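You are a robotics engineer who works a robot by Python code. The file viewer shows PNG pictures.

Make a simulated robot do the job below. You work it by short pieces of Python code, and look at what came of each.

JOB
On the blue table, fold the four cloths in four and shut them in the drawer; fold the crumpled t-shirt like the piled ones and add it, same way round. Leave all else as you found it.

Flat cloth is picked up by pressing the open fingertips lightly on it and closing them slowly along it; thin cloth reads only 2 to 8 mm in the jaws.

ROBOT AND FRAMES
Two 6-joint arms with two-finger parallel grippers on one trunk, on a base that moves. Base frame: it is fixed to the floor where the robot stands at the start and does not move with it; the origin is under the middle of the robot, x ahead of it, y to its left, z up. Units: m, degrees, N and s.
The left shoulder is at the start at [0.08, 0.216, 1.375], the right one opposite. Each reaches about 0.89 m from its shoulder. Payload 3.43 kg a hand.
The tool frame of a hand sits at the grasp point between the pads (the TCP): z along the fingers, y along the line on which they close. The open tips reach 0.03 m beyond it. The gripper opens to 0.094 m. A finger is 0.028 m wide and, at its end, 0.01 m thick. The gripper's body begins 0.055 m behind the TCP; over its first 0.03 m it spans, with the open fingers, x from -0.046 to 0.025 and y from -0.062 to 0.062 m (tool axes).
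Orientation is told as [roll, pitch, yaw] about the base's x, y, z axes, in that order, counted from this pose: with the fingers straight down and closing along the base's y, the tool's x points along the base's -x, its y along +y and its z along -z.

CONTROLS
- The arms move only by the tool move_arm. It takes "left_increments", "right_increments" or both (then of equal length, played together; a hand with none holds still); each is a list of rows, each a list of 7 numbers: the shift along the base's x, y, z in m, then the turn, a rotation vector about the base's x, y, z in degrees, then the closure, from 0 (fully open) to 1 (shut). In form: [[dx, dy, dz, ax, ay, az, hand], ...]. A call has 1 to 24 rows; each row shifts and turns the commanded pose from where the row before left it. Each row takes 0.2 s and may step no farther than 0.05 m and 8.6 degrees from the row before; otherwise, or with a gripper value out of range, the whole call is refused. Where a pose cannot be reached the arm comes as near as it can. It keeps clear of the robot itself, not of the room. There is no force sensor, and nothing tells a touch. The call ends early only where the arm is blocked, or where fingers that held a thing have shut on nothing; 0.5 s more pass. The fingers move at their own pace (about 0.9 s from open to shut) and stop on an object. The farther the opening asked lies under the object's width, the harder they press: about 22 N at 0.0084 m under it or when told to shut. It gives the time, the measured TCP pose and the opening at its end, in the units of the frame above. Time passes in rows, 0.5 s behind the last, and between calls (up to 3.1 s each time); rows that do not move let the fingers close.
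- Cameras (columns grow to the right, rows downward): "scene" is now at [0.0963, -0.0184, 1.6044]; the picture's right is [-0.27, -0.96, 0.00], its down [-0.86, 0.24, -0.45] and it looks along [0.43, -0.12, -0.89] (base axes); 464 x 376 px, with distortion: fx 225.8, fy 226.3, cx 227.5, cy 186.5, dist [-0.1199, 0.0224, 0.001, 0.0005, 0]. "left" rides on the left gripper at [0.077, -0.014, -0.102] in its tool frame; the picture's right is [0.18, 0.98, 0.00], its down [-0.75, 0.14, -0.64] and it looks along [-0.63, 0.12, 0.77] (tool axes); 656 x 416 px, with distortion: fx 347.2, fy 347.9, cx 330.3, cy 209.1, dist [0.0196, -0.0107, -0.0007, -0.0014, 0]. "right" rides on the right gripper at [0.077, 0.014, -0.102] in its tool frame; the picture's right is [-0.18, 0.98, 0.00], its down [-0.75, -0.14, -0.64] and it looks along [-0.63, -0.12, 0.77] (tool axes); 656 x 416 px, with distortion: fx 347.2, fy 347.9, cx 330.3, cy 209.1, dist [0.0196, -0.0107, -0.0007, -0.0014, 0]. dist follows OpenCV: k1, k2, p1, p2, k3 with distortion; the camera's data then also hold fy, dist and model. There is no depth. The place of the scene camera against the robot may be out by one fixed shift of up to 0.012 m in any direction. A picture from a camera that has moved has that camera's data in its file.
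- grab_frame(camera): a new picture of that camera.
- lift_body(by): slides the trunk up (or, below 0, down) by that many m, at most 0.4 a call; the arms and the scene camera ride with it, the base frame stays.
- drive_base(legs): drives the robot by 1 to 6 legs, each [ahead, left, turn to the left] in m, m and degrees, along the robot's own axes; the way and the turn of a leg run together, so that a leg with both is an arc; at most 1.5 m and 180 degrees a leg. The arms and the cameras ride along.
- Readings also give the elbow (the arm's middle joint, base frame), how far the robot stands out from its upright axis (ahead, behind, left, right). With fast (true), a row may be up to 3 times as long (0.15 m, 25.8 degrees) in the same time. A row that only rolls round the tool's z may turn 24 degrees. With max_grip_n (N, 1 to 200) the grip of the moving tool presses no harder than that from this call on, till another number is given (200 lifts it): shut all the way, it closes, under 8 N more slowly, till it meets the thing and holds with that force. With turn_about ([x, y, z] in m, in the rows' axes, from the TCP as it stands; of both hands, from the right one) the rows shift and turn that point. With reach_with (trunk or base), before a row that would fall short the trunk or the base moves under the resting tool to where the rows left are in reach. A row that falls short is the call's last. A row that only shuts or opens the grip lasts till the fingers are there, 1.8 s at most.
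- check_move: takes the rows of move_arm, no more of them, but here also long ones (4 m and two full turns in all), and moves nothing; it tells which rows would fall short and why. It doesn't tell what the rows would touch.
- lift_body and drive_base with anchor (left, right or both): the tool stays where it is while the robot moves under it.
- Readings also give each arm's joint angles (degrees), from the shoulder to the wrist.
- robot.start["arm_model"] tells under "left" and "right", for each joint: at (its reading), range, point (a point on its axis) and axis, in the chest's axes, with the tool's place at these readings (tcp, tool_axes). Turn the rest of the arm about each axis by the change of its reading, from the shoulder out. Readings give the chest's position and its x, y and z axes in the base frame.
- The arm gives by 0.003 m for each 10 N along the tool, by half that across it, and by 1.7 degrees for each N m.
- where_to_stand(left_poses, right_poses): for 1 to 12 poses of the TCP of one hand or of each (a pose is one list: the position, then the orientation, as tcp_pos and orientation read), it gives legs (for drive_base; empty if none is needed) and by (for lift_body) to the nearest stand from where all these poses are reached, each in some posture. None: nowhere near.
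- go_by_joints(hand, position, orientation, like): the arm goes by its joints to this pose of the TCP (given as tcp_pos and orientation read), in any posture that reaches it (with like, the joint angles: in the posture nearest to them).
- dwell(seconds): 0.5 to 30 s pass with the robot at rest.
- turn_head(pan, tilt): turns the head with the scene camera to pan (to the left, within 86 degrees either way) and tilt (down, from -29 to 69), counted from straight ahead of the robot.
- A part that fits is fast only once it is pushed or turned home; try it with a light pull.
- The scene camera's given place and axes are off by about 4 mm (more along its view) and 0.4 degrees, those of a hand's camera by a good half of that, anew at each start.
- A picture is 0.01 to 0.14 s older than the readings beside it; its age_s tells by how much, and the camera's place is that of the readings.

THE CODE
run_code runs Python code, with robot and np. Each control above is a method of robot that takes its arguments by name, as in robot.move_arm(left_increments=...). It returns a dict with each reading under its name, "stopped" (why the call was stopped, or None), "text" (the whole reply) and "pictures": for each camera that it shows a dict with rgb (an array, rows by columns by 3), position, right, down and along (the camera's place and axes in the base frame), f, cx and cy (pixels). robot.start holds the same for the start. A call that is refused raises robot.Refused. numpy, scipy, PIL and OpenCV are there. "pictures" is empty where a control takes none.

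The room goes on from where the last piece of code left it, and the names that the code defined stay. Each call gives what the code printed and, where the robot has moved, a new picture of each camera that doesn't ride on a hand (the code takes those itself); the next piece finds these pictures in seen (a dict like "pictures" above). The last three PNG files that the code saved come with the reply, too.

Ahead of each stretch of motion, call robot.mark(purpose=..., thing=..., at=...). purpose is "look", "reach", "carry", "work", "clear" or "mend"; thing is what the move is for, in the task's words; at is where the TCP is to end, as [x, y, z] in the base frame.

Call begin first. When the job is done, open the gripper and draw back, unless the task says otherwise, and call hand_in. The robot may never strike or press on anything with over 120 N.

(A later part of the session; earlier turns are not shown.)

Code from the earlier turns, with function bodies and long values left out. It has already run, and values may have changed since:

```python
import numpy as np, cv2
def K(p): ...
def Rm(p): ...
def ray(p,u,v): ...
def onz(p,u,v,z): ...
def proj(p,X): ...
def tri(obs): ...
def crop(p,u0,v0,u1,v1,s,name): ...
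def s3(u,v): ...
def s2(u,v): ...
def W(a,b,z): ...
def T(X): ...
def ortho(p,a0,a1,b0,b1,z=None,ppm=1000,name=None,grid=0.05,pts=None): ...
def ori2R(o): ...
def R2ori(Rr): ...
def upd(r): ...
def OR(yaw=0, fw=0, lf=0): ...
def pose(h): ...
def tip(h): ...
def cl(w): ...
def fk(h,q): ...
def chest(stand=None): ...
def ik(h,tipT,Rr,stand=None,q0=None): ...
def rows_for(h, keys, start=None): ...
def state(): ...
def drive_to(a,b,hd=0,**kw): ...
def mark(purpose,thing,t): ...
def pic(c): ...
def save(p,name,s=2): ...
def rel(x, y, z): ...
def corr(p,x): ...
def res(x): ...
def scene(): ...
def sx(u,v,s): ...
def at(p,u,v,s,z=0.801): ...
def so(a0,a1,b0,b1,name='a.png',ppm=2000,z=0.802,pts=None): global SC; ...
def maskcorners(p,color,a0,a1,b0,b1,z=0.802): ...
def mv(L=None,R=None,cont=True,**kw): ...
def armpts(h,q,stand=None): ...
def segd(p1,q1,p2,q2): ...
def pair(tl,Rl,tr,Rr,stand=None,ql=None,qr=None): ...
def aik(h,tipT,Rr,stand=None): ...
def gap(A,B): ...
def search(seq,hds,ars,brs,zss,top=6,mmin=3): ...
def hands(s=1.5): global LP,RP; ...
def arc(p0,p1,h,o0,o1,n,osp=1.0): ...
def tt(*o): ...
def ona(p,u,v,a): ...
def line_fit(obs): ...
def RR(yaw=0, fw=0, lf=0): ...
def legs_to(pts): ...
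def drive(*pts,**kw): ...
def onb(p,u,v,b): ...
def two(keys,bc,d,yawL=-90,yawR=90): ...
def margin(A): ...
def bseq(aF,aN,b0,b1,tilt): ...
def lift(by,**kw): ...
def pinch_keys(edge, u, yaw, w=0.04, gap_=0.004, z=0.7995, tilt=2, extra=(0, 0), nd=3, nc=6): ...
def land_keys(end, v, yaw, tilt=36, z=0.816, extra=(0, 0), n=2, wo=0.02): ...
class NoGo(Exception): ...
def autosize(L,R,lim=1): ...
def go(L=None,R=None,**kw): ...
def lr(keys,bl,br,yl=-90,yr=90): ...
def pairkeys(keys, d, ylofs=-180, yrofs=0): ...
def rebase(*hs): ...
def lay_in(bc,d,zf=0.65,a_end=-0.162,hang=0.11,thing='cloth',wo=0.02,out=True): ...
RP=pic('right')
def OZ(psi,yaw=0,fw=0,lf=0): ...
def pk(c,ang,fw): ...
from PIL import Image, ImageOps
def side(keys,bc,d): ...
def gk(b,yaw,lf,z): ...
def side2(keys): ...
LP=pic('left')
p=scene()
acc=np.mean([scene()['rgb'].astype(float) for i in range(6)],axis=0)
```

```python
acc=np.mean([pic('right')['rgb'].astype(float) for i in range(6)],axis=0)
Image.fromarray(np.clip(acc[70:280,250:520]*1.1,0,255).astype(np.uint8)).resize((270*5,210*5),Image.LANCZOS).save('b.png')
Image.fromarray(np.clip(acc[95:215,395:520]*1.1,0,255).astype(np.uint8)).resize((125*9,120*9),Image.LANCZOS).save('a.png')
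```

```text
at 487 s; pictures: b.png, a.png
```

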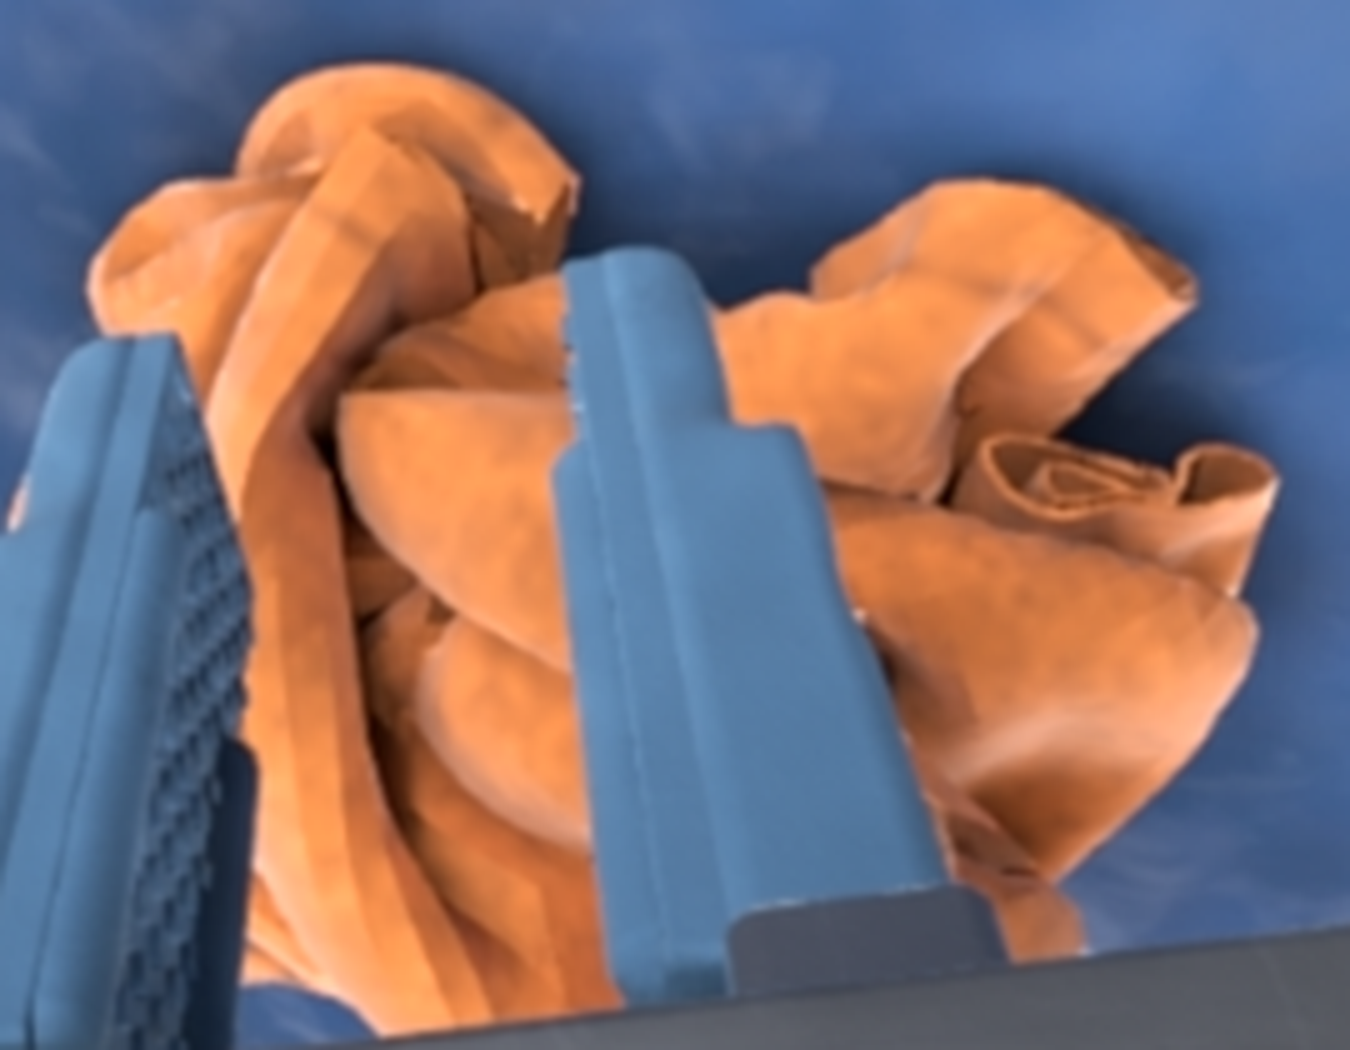

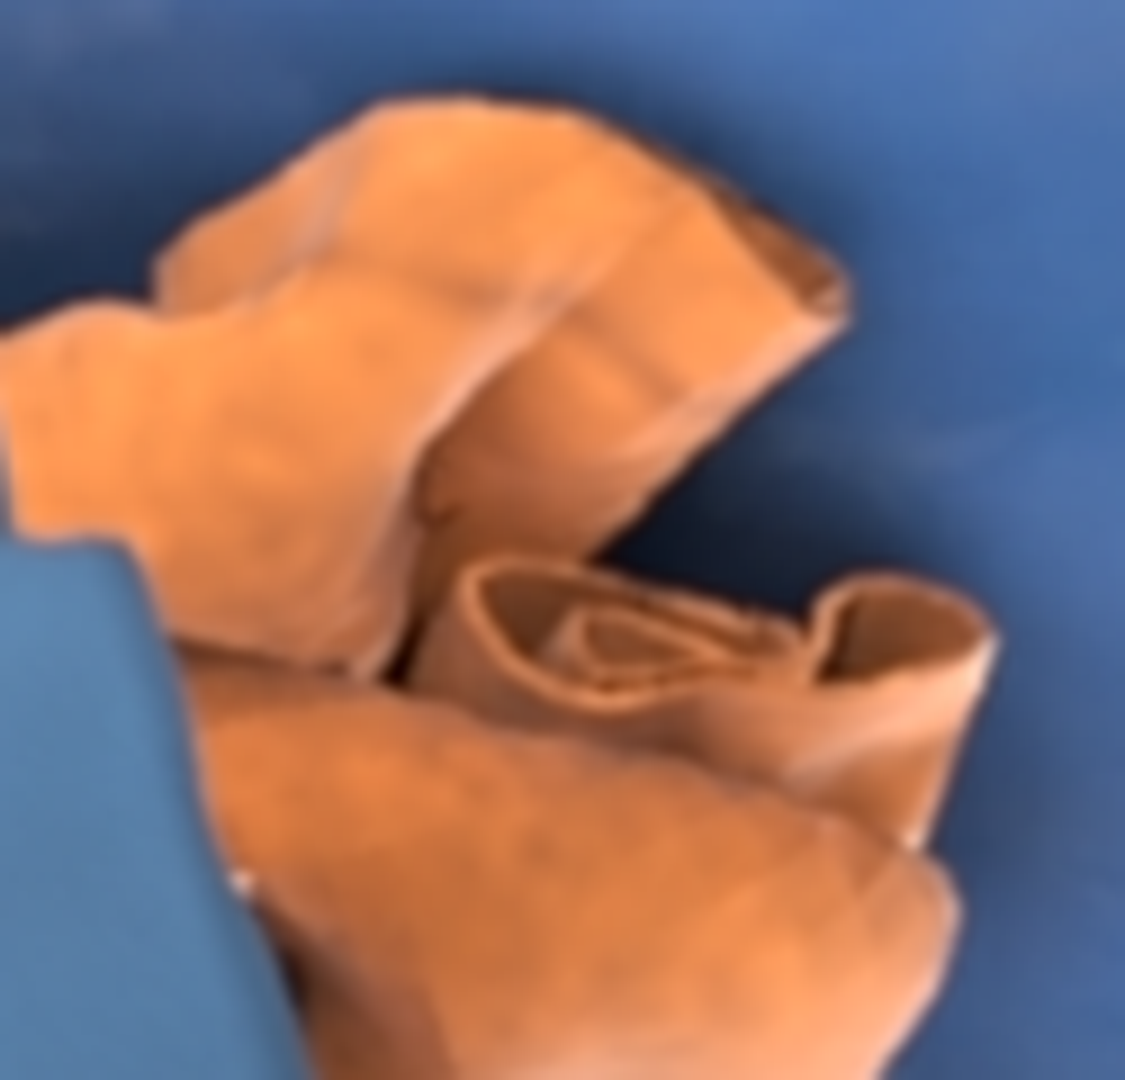

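```python
p=scene()
print('sleeve outer'); tt((p,195+478/12,150+918/12,1),(RP,395+995/9,95+635/9,1))
print('sleeve inner'); tt((p,195+540/12,150+850/12,1),(RP,395+480/9,95+570/9,1))
print('lobe1 tip'); tt((p,195+612/12,150+938/12,1),(RP,395+848/9,95+310/9,1))
print('lobe1 right'); tt((p,195+705/12,150+880/12,1),(RP,395+440/9,95+100/9,1))
print('flap tip'); tt((p,195+435/12,150+880/12,1),(RP,395+960/9,95+900/9,1))
print('top'); tt((p,195+845/12,150+548/12,1),(RP,250+375/5,70+130/5,1))
print('left cam tip',tt((LP:=pic('left'),173,353,1.5),(p,195+478/12,150+918/12,1)))
crop(LP,80,180,340,280,5,'a.png')
```

```text
sleeve outer
[0.1547 1.2873 0.8136] [array([ 0. , -0.1]), array([ 0.6, -0.3])]
sleeve inner
[0.1863 1.2658 0.809 ] [array([ 0.4, -1.8]), array([ 8.2, -3.5])]
lobe1 tip
[0.1484 1.2464 0.8154] [array([ 0. , -0.4]), array([ 1.8, -1. ])]
lobe1 right
[0.1689 1.2161 0.811 ] [array([ 0. , -0.2]), array([ 1.1, -0.6])]
flap tip
[0.1608 1.3008 0.8312] [array([ 0. , -0.4]), array([ 1.9, -0.8])]
top
[0.2824 1.1662 0.7921] [array([-1.6,  3.3]), array([-15.4,   5.3])]
[0.1576 1.287  0.8056] [array([-0.2, -0.1]), array([-0. , -0.1])]
left cam tip [0.15764674 1.28701694 0.80556659]
at 487 s; pictures: a.png
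```

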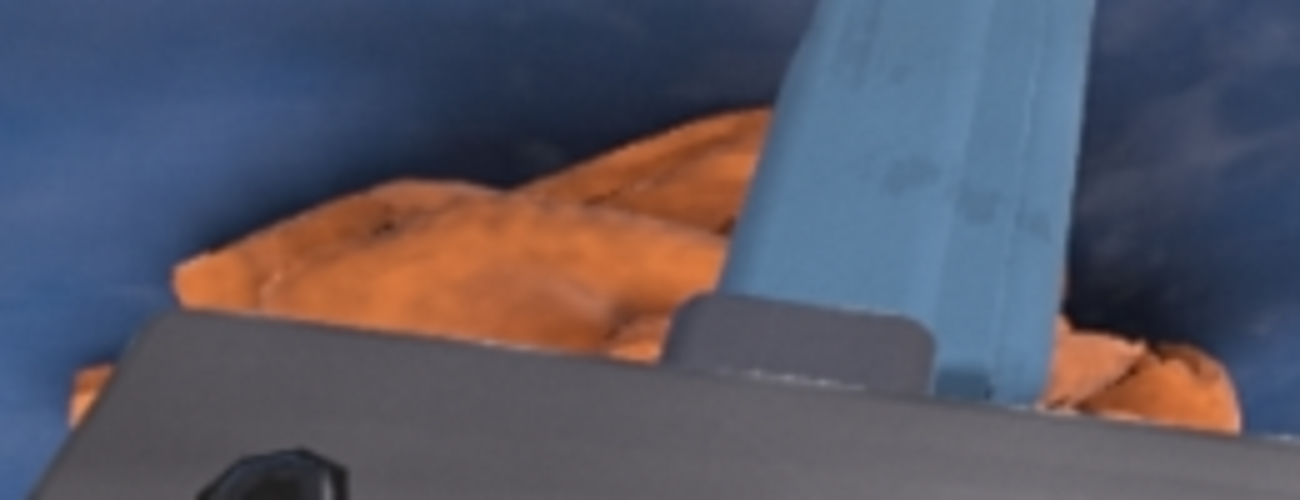

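```python
mark('reach','t-shirt',(0.163,1.238,0.803))
go(R=[(7,(0.150,1.238,0.865),OR(0,14,0),cl(0.06))])
acc=np.mean([pic('right')['rgb'].astype(float) for i in range(3)],axis=0); RP=pic('right')
Image.fromarray(np.clip(acc*1.1,0,255).astype(np.uint8)).resize((656*2,416*2),Image.LANCZOS).save('b.png')
```

```text
left tip [0.1644 1.54   0.9297] open 0.0301 q [1.5, -11.3, 0.0, 134.2, 0.8, -96.9, -62.3] 
right tip [0.1488 1.2379 0.8649] open 0.0605 q [-25.7, -4.4, 0.0, 118.3, -6.3, -101.4, 23.7] err mm [-1.1  0.1 -0.1]
robot [-0.271  1.319  1.362] hd -0.1 t 489.8
at 490 s; pictures: scene, b.png
```

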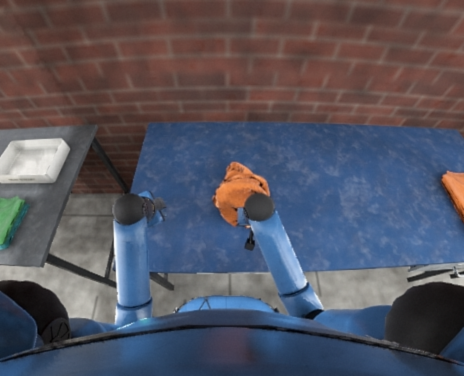

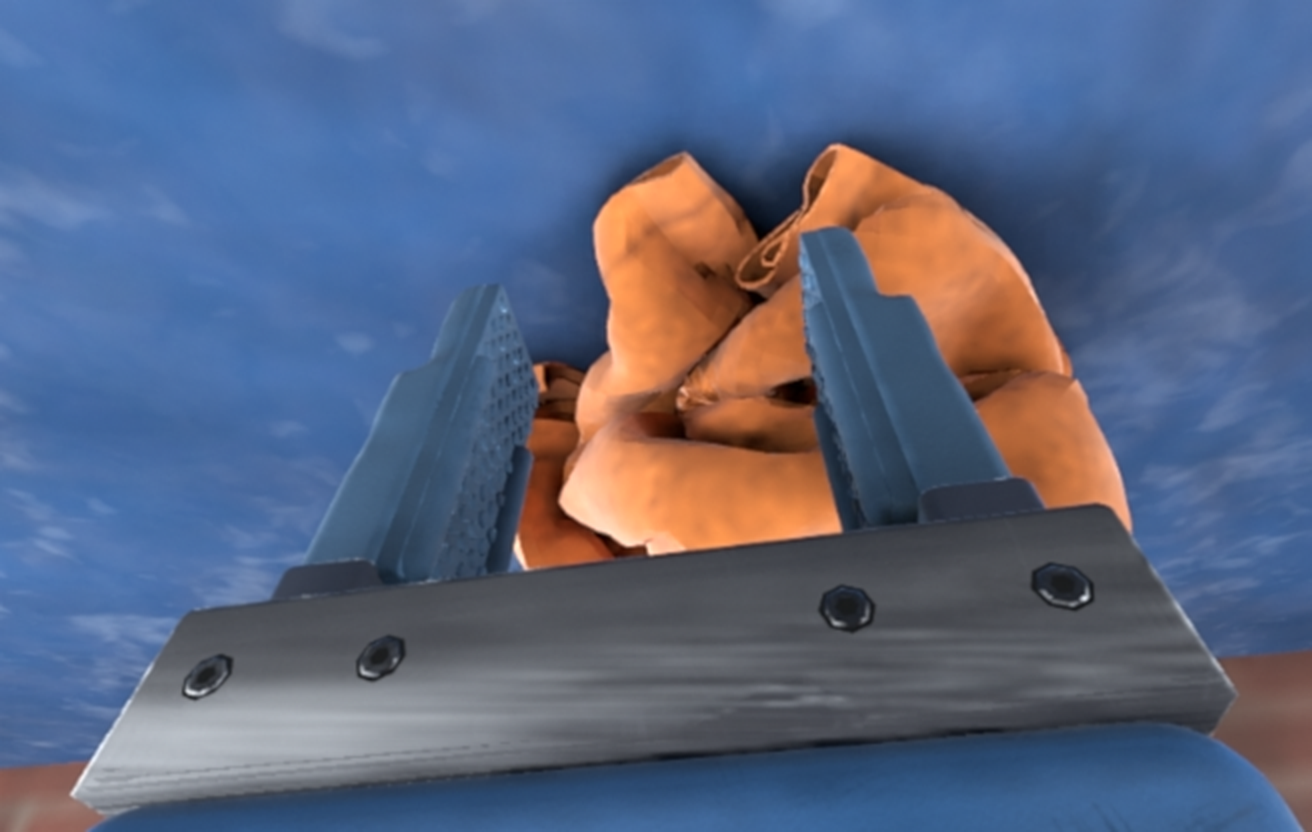

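```python
print(np.round(at(RP,685,153,2,0.815),3),np.round(at(RP,595,220,2,0.812),3),np.round(at(RP,757,235,2,0.81),3),np.round(at(RP,835,145,2,0.813),3),np.round(at(RP,738,275,2,0.81),3))
go(R=[(3,(0.159,1.237,0.812),OR(0,4,0),cl(0.055)),(1,(0.159,1.237,0.8025),None,None),(6,(0.159,1.237,0.8015),None,1.0),(4,(0.15,1.225,0.88),OR(0,16,0),None)])
RP=pic('right'); save(RP,'b.png',2)
```

```text
[0.147 1.247 0.815] [0.165 1.218 0.812] [0.182 1.264 0.81 ] [0.154 1.286 0.813] [0.196 1.257 0.81 ]
left tip [0.1645 1.54   0.9297] open 0.0301 q [1.5, -11.3, 0.0, 134.2, 0.8, -96.9, -62.3] 
right tip [0.1487 1.2247 0.8804] open 0.0046 q [-23.7, -5.7, 0.0, 122.3, -6.1, -101.8, 21.5] err mm [-1.2 -0.4  0.5]
robot [-0.271  1.319  1.362] hd -0.1 t 494.3
at 494 s; pictures: scene, b.png
```

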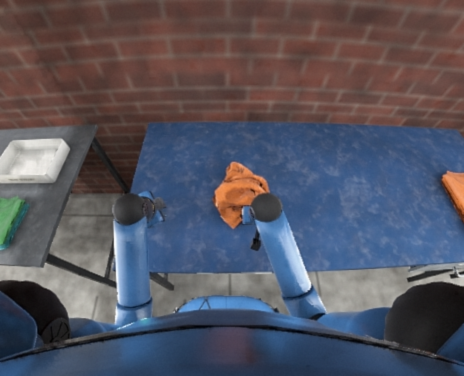

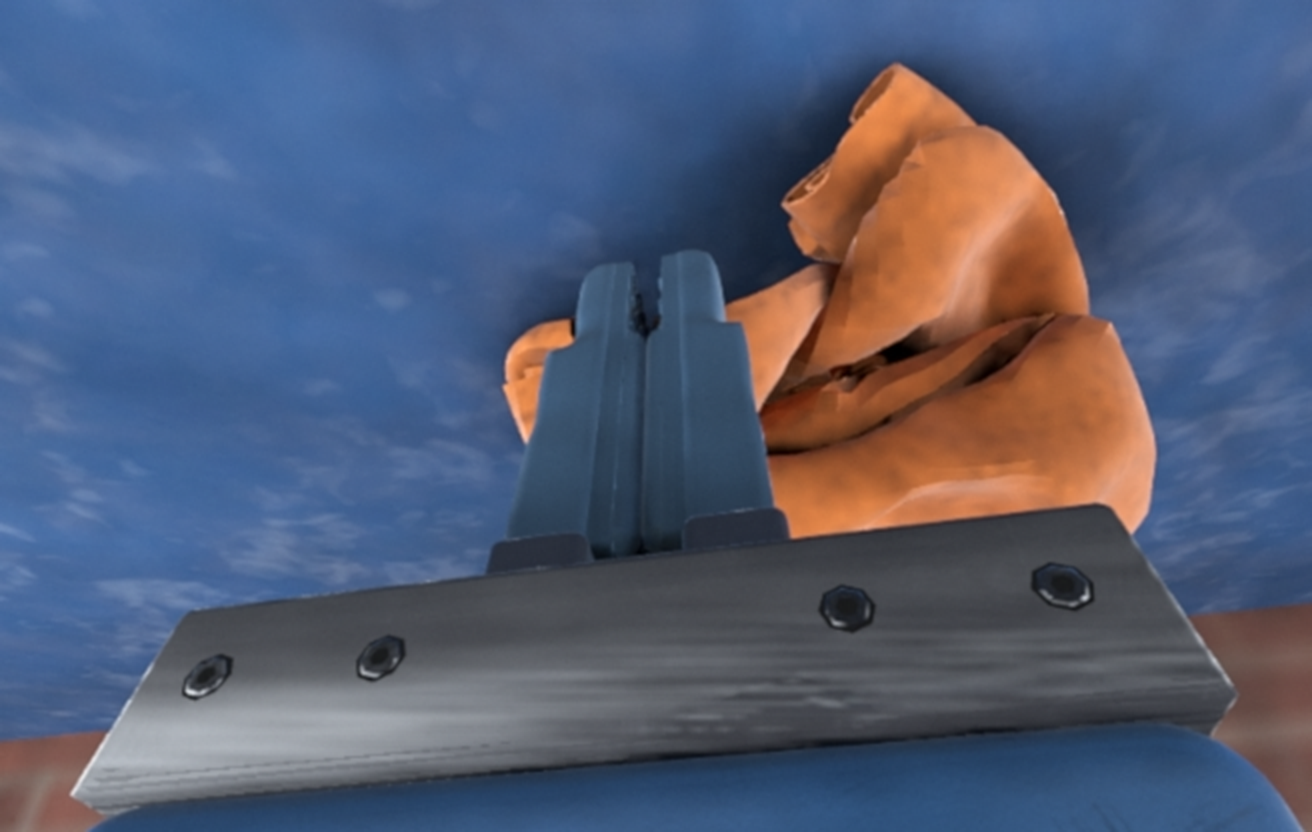

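```python
mark('work','t-shirt',(0.22,1.08,1.08))
go(R=[(8,(0.22,1.08,1.06),OR(20,42,10),None)],L=[(8,(0.10,1.37,0.92),OR(-30,26,-8),cl(0.05))])
acc=np.mean([scene()['rgb'].astype(float) for i in range(4)],axis=0); p=scene()
Image.fromarray(acc[120:260,190:350].astype(np.uint8)).resize((160*7,140*7),Image.LANCZOS).save('s.png')
hands(2)
```

```text
left tip [0.0994 1.3699 0.9198] open 0.05 q [-35.4, -16.1, 0.0, 135.7, -8.5, -93.5, 3.1] err mm [-0.7 -0.2 -0.3]
right tip [0.2191 1.0799 1.0603] open 0.0046 q [13.1, 0.7, 0.0, 142.5, 18.1, -102.7, -22.6] err mm [-0.8  0.   0.4]
robot [-0.271  1.319  1.362] hd -0.1 t 496.6
at 498 s; pictures: scene, s.png, a.png, b.png
```

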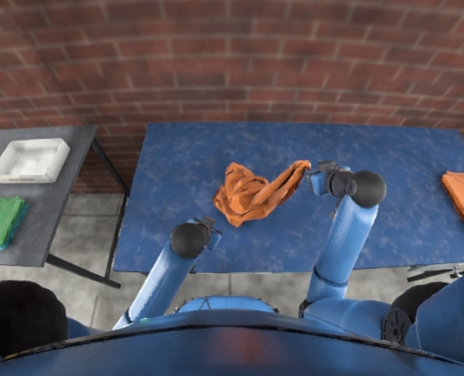

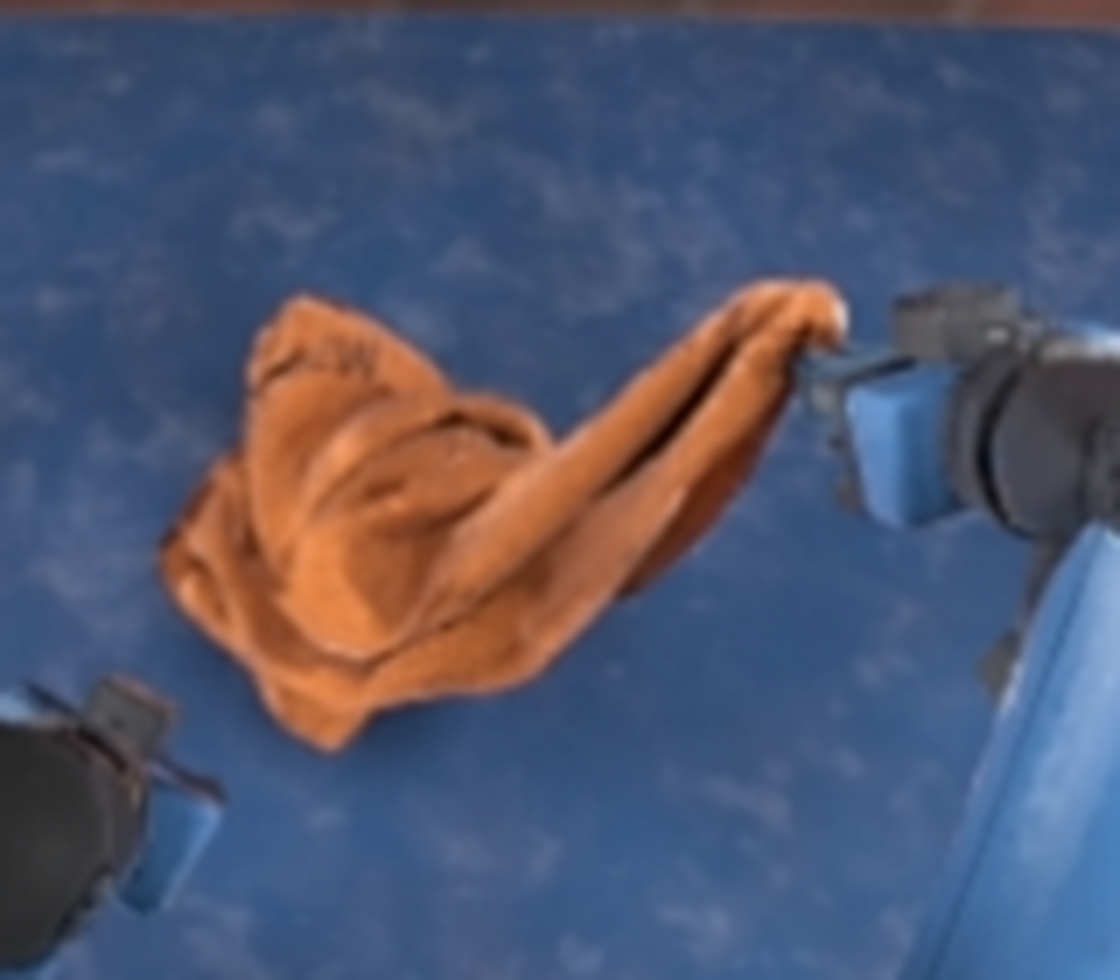

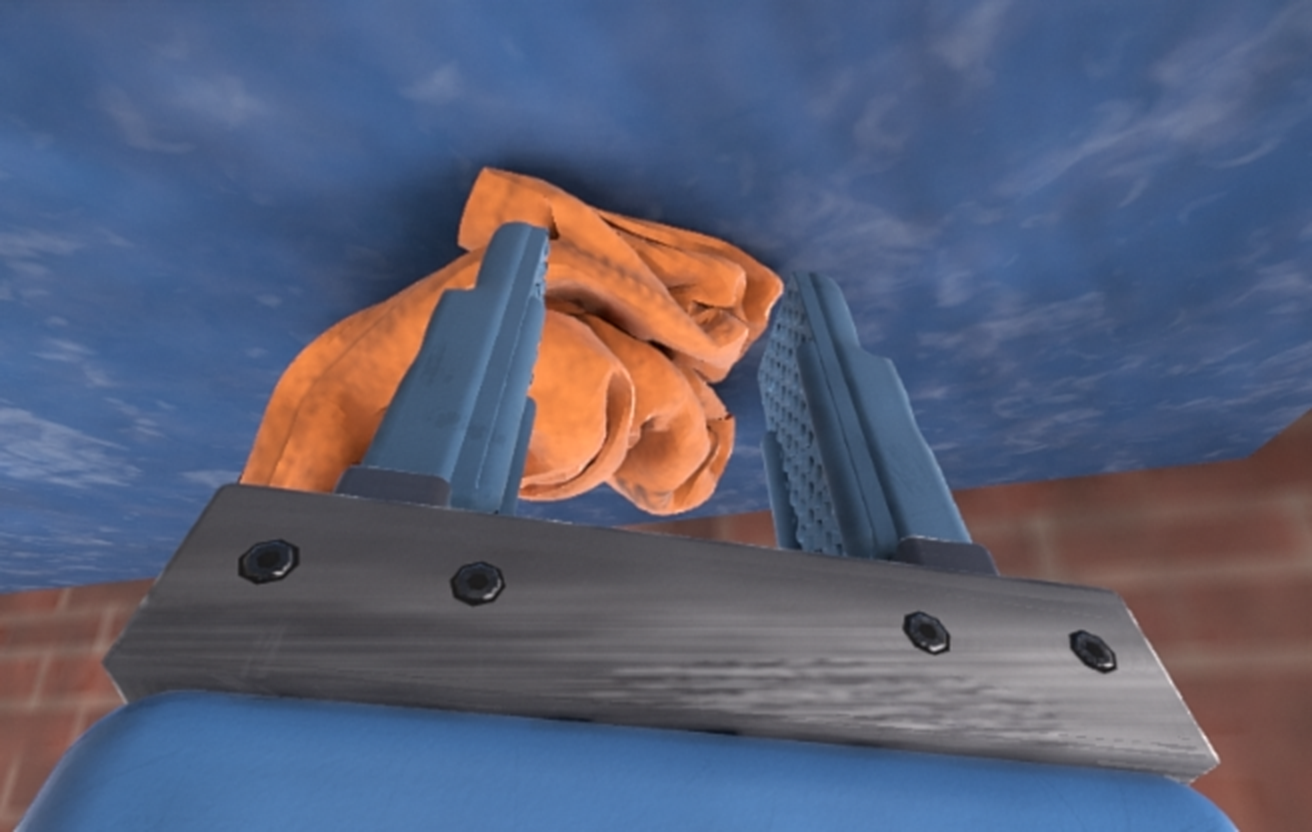

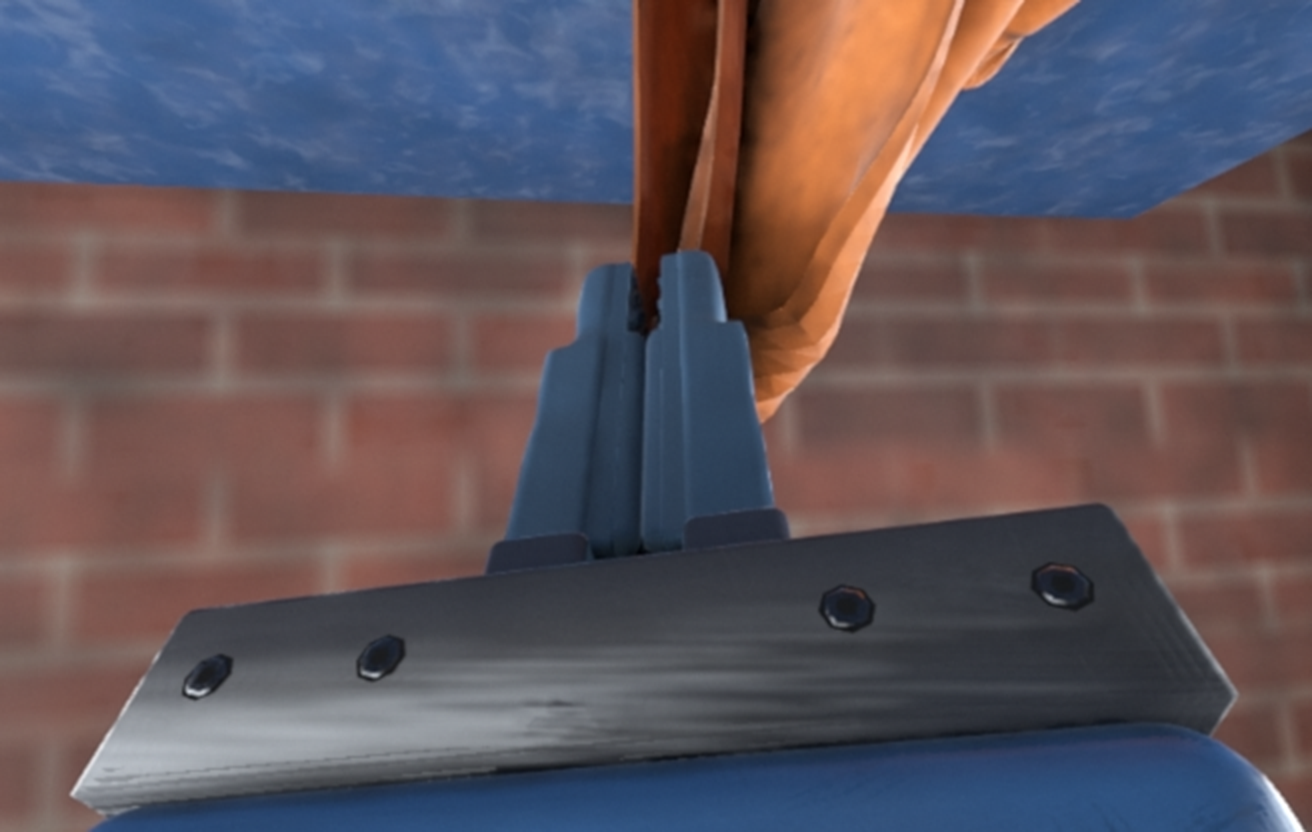

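```python
acc=np.mean([pic('left')['rgb'].astype(float) for i in range(6)],axis=0)
Image.fromarray(np.clip(acc[70:270,110:400],0,255).astype(np.uint8)).resize((290*5,200*5),Image.LANCZOS).save('a.png')
```

```text
at 498 s; pictures: a.png
```

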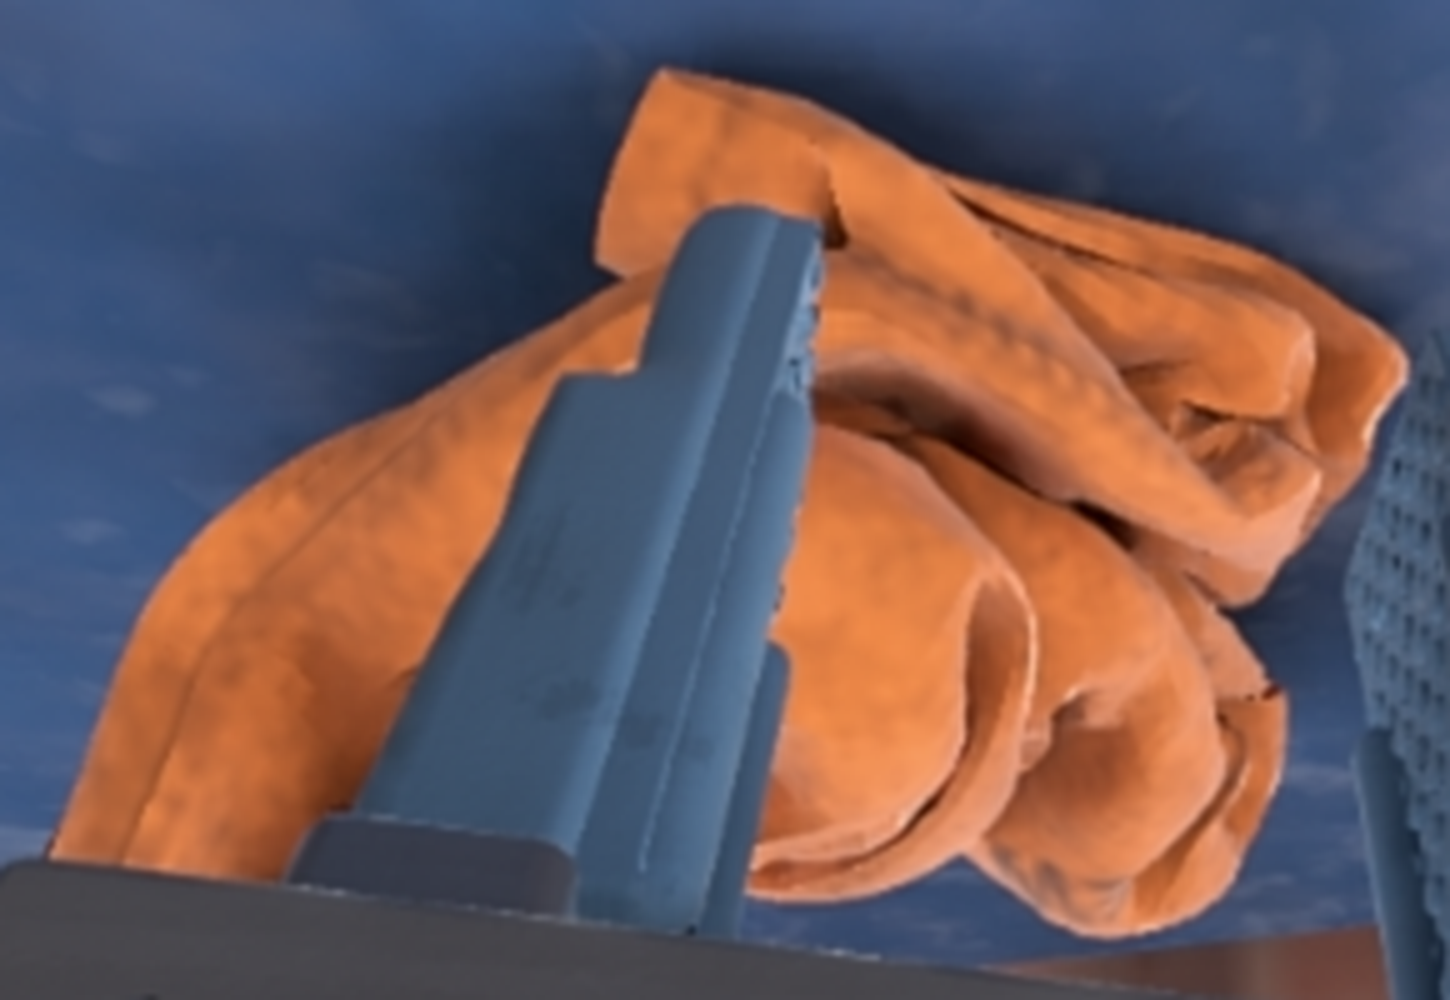

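```python
for t,R in [((0.25,1.17,1.25),OR(10,62,10)),((0.27,1.2,1.42),OR(0,85,8)),((0.27,1.2,1.5),OR(0,95,8))]:
    A=aik('right',t,R); print(t,None if A is None else (np.round(A['q']),round(margin(A),1)))
go(R=[(5,(0.27,1.15,1.25),OR(10,64,10),None),(5,(0.29,1.17,1.44),OR(0,88,10),None)])
robot.dwell(seconds=0.5)
acc=np.mean([scene()['rgb'].astype(float) for i in range(4)],axis=0); p=scene()
Image.fromarray(acc[50:260,170:350].astype(np.uint8)).resize((180*5,210*5),Image.LANCZOS).save('s.png')
hands(2)
```

```text
(0.25, 1.17, 1.25) (array([  -8.,   23.,  152.,    1., -113.,   -1.]), np.float64(-5.5))
(0.27, 1.2, 1.42) (array([ -18.,   43.,  150.,  -13., -107.,    3.]), np.float64(-2.8))
(0.27, 1.2, 1.5) (array([ -19.,   51.,  147.,  -14., -103.,    0.]), np.float64(-0.0))
10 rows: right hand would fall short: row 2, 3, 4, 5, 6, 7, 8, 9, 10 (row 2: joint 3 at its end (1 is at the shoulder); short by 0.01 m and 1.0 degrees; the last pose is in reach with the trunk moved by -0.05 m; with reach_with the robot looks for a place from which the rows are in reach)

Traceback (most recent call last):
  File "code166", line 3, in <module>
    go(R=[(5,(0.27,1.15,1.25),OR(10,64,10),None),(5,(0.29,1.17,1.44),OR(0,88,10),None)])
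    ~~^^^^^^^^^^^^^^^^^^^^^^^^^^^^^^^^^^^^^^^^^^^^^^^^^^^^^^^^^^^^^^^^^^^^^^^^^^^^^^^^^^
  File "code77", line 16, in go
    L,R=autosize(L,R,3 if kw.get('fast') else 1); return _go(L=L,R=R,**kw)
                                                         ~~~^^^^^^^^^^^^^^
  File "code71", line 7, in go
    if 'every row' not in r['text']: print(b.getvalue()); raise NoGo('not moved')
                                                          ^^^^^^^^^^^^^^^^^^^^^^^
NoGo: not moved
at 498 s; pictures: scene
```

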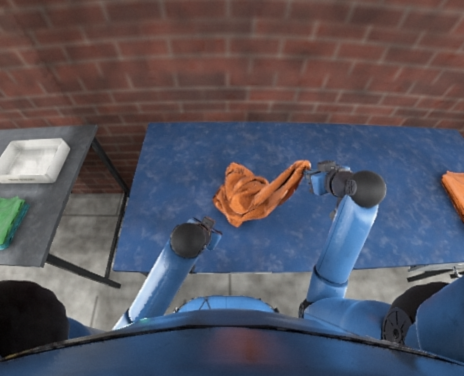

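```python
go(R=[(3,(0.30,1.13,1.16),OR(14,55,10),None),(3,(0.335,1.17,1.30),OR(8,70,10),None),(4,(0.345,1.19,1.45),OR(0,86,10),None)])
robot.dwell(seconds=0.5)
acc=np.mean([scene()['rgb'].astype(float) for i in range(4)],axis=0); p=scene()
Image.fromarray(acc[30:260,170:350].astype(np.uint8)).resize((180*5,230*5),Image.LANCZOS).save('s.png')
hands(2)
```

```text
left tip [0.0996 1.3702 0.9198] open 0.05 q [-35.4, -16.1, 0.0, 135.8, -8.4, -93.5, 3.0] err mm [-0.4  0.2 -0.3]
right tip [0.3441 1.1909 1.4506] open 0.0046 q [-11.3, 47.7, 0.0, 136.2, -4.5, -97.3, 6.4] err mm [-0.9  0.9  0.6]
robot [-0.271  1.32   1.362] hd -0.1 t 500.7
at 503 s; pictures: scene, s.png, a.png, b.png
```

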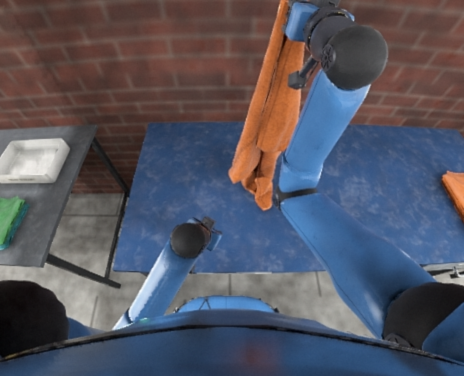

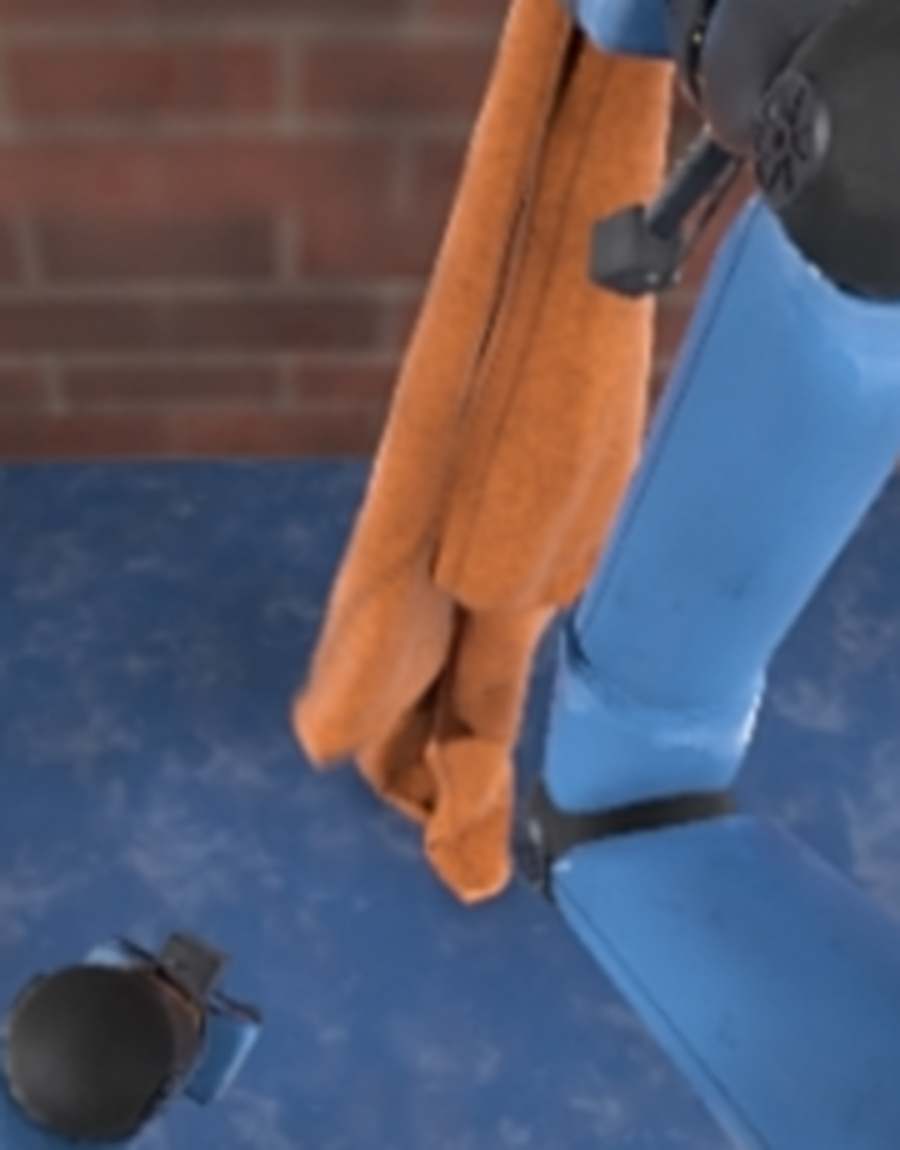

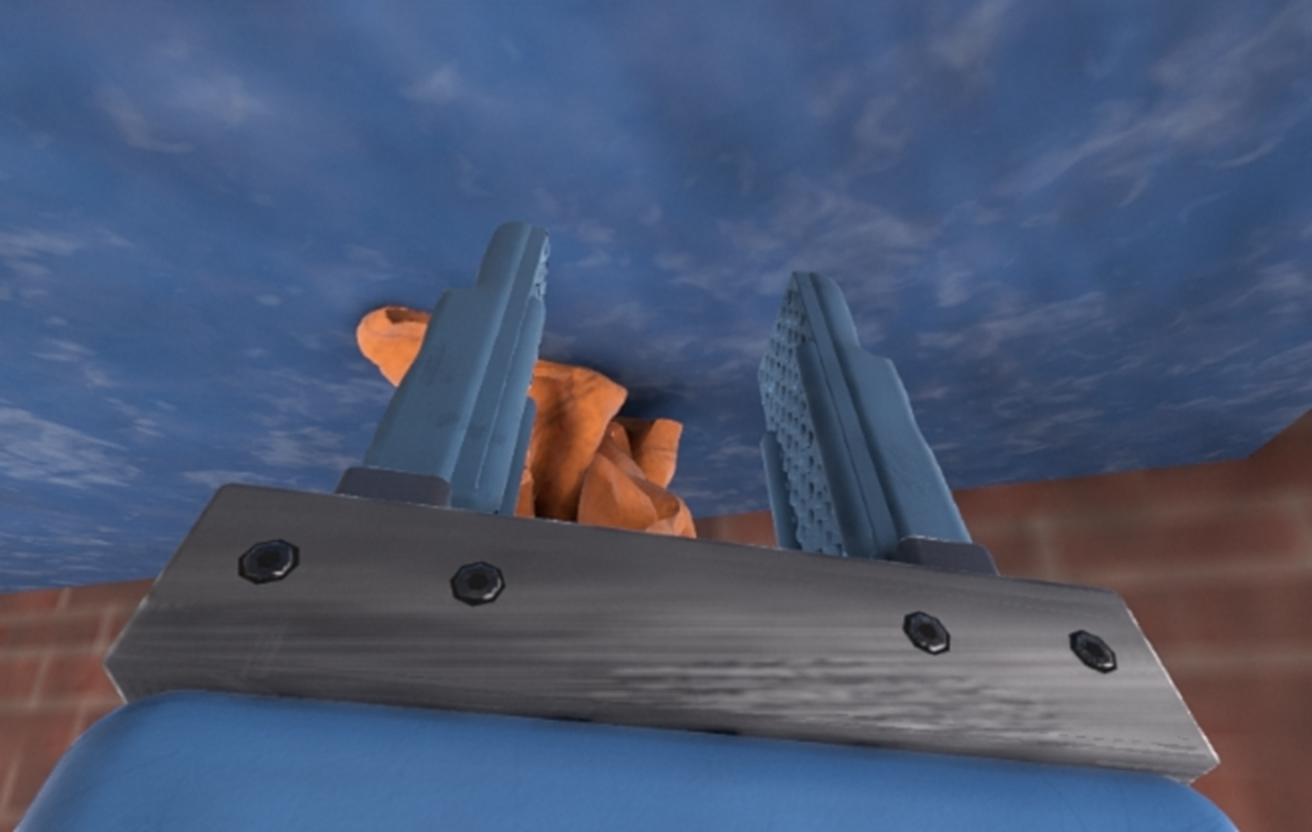

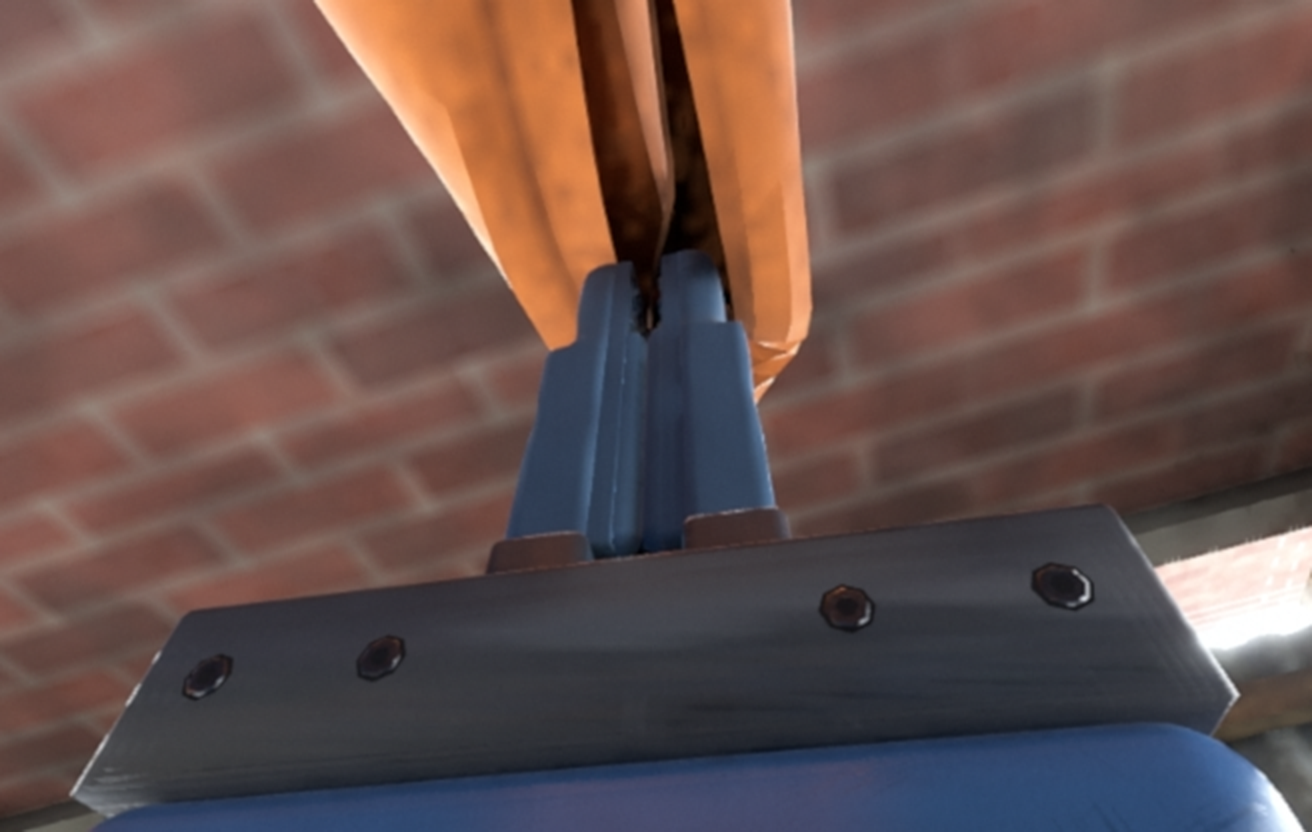

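```python
B=aik('right',tip('right'),OR(0,86,10)); print(np.round(T(B['el']),2),np.round(T(B['fa']),2))
print(np.round(ona(p,257.4,146.4,0.30),3),np.round(ona(p,257.4,146.4,0.34),3))
t=(0.19,1.31,1.01); R=OZ(-42,0,76)
A=aik('left',t,R); print(np.round(A['q']),margin(A),gap(A,B))
mark('reach','t-shirt',(0.32,1.2,1.0))
go(L=[(7,t,R,cl(0.04))])
acc=np.mean([scene()['rgb'].astype(float) for i in range(4)],axis=0); p=scene()
Image.fromarray(acc[100:220,200:320].astype(np.uint8)).resize((120*9,120*9),Image.LANCZOS).save('s.png')
LP=pic('left'); save(LP,'a.png',2)
```

```text
[0.1  1.16 1.15] [0.13 1.17 1.15]
[0.3   1.228 1.087] [0.34  1.219 1.043]
[-19. -20. 127.  38. -39. -37.] 19.603311728155802 0.23179184138621733
left tip [0.1901 1.3101 1.0103] open 0.0399 q [-18.7, -20.3, 0.0, 127.5, 37.4, -38.8, -36.9] err mm [ 0.1 -0.   0.4]
right tip [0.3438 1.1902 1.4502] open 0.0046 q [-11.3, 47.6, 0.0, 136.3, -4.5, -97.3, 6.4] err mm [-1.2  0.2  0.2]
robot [-0.271  1.319  1.362] hd -0.1 t 504.9
at 505 s; pictures: scene, s.png, a.png
```

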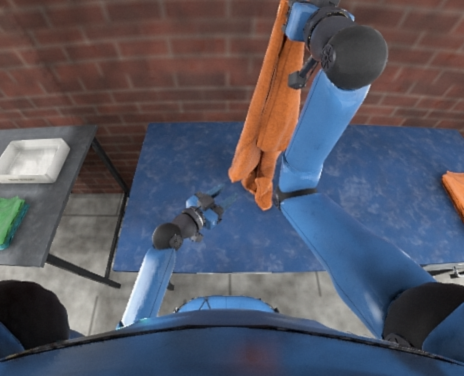

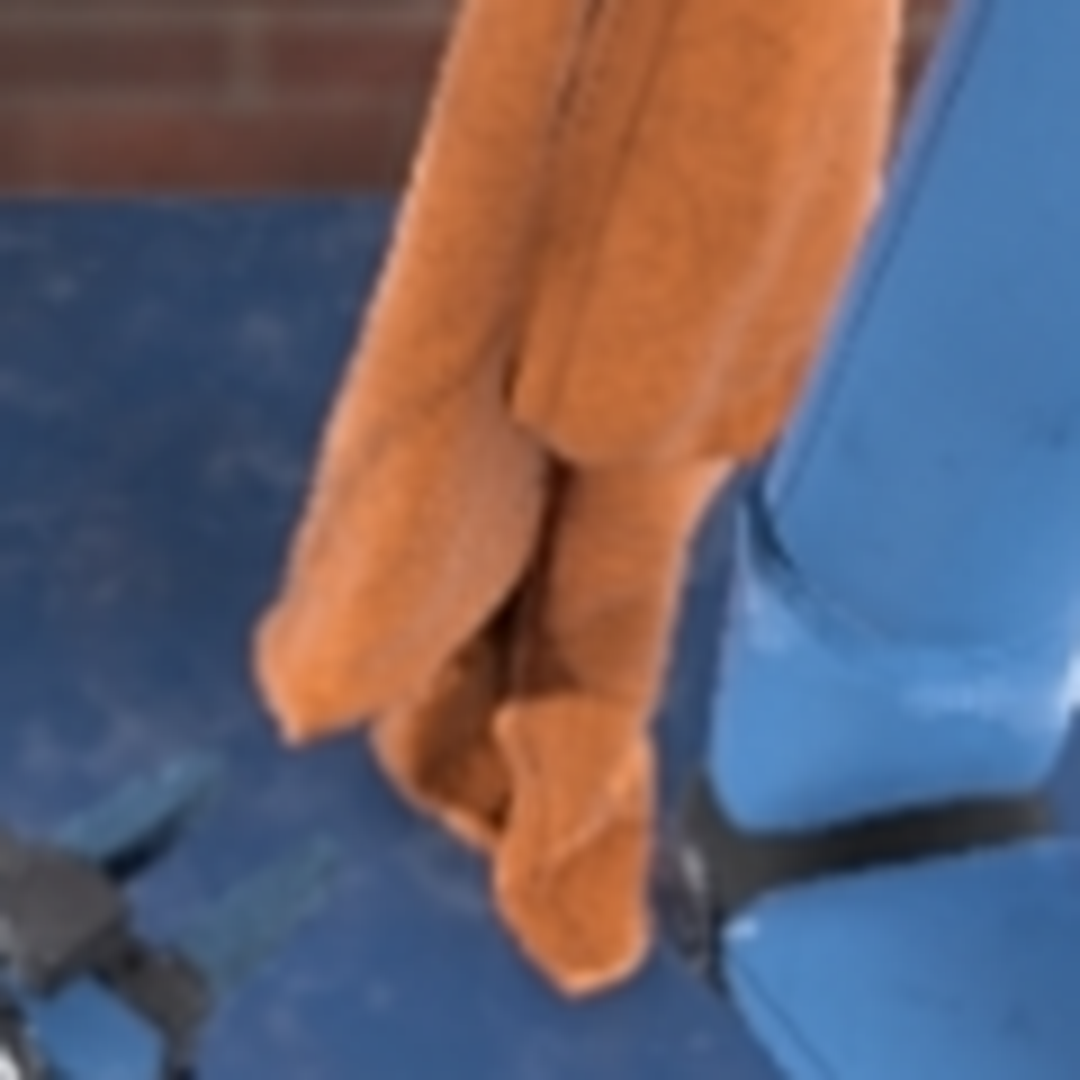

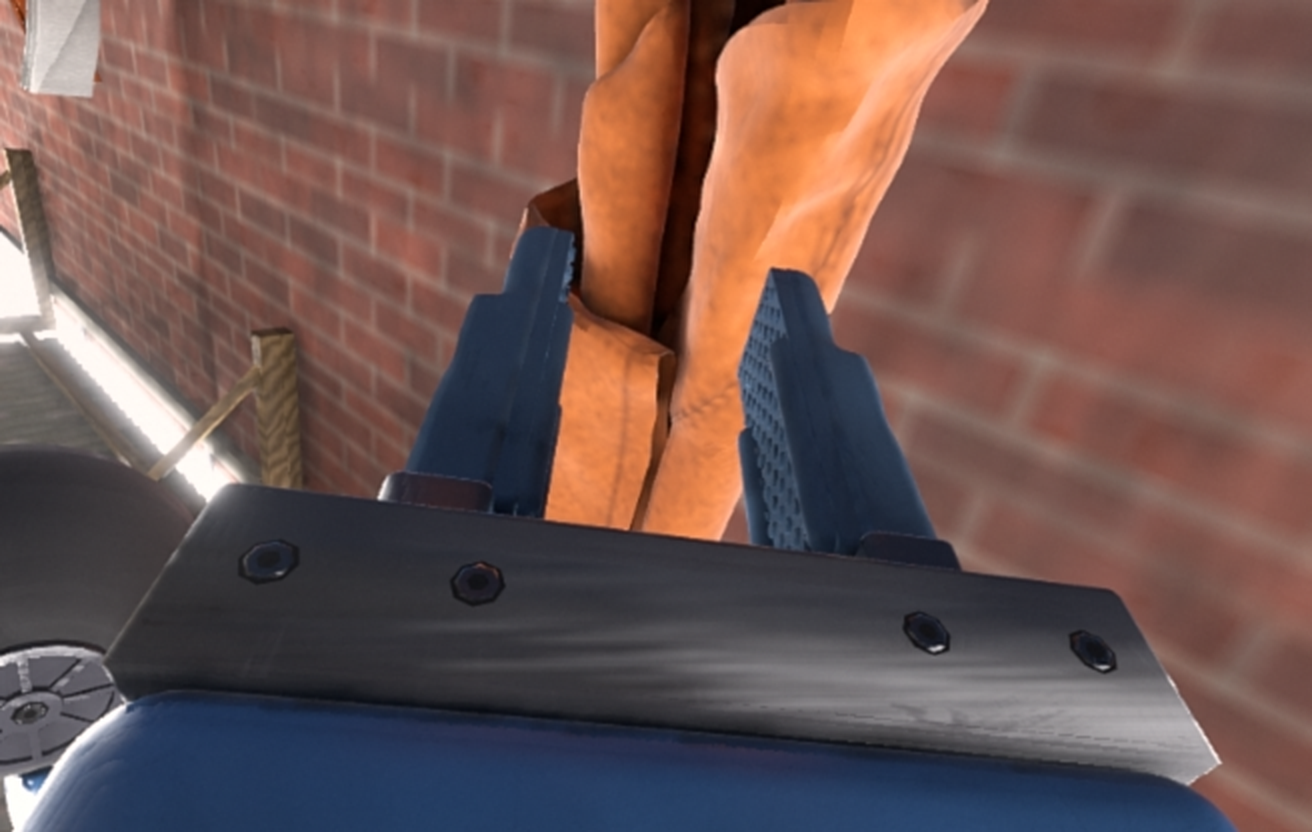

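```python
print('corner'); tt((p,200+513/9,100+415/9,1),(LP,664,352,2))
print('seam1'); tt((p,200+600/9,100+464/9,1),(LP,572,298,2))
print('seam2'); tt((p,200+760/9,100+455/9,1),(LP,527,205,2))
print('armpit'); tt((p,200+505/9,100+340/9,1),(LP,672,418,2))
print('sleeve bulge'); tt((p,200+540/9,100+540/9,1),(LP,718,60,2))
print('sleeve tip'); tt((p,200+255/9,100+650/9,1),(LP,987,3,2))
print('hem up'); tt((p,200+560/9,100+130/9,1),(LP,635,520,2))
acc=np.mean([pic('left')['rgb'].astype(float) for i in range(6)],axis=0)
Image.fromarray(np.clip(acc[80:280,240:420],0,255).astype(np.uint8)).resize((180*6,200*6),Image.LANCZOS).save('a.png')
```

```text
corner
[0.3118 1.2261 1.0743] [array([0.2, 0.1]), array([0.6, 0.3])]
seam1
[0.2948 1.1907 1.062 ] [array([1.8, 1.6]), array([7.3, 4. ])]
seam2
[0.3215 1.1259 1.0367] [array([1.5, 1.7]), array([6.7, 3.8])]
armpit
[0.3172 1.2328 1.1057] [array([-0.1, -0.1]), array([-0.3, -0.2])]
sleeve bulge
[0.3526 1.1975 0.9547] [array([0.3, 0.3]), array([1.5, 0.9])]
sleeve tip
[0.3168 1.3142 0.9294] [array([-0.2, -0.1]), array([-1.2, -0.6])]
hem up
[0.3307 1.2189 1.1802] [array([1.4, 0.8]), array([3.6, 2. ])]
at 505 s; pictures: a.png
```

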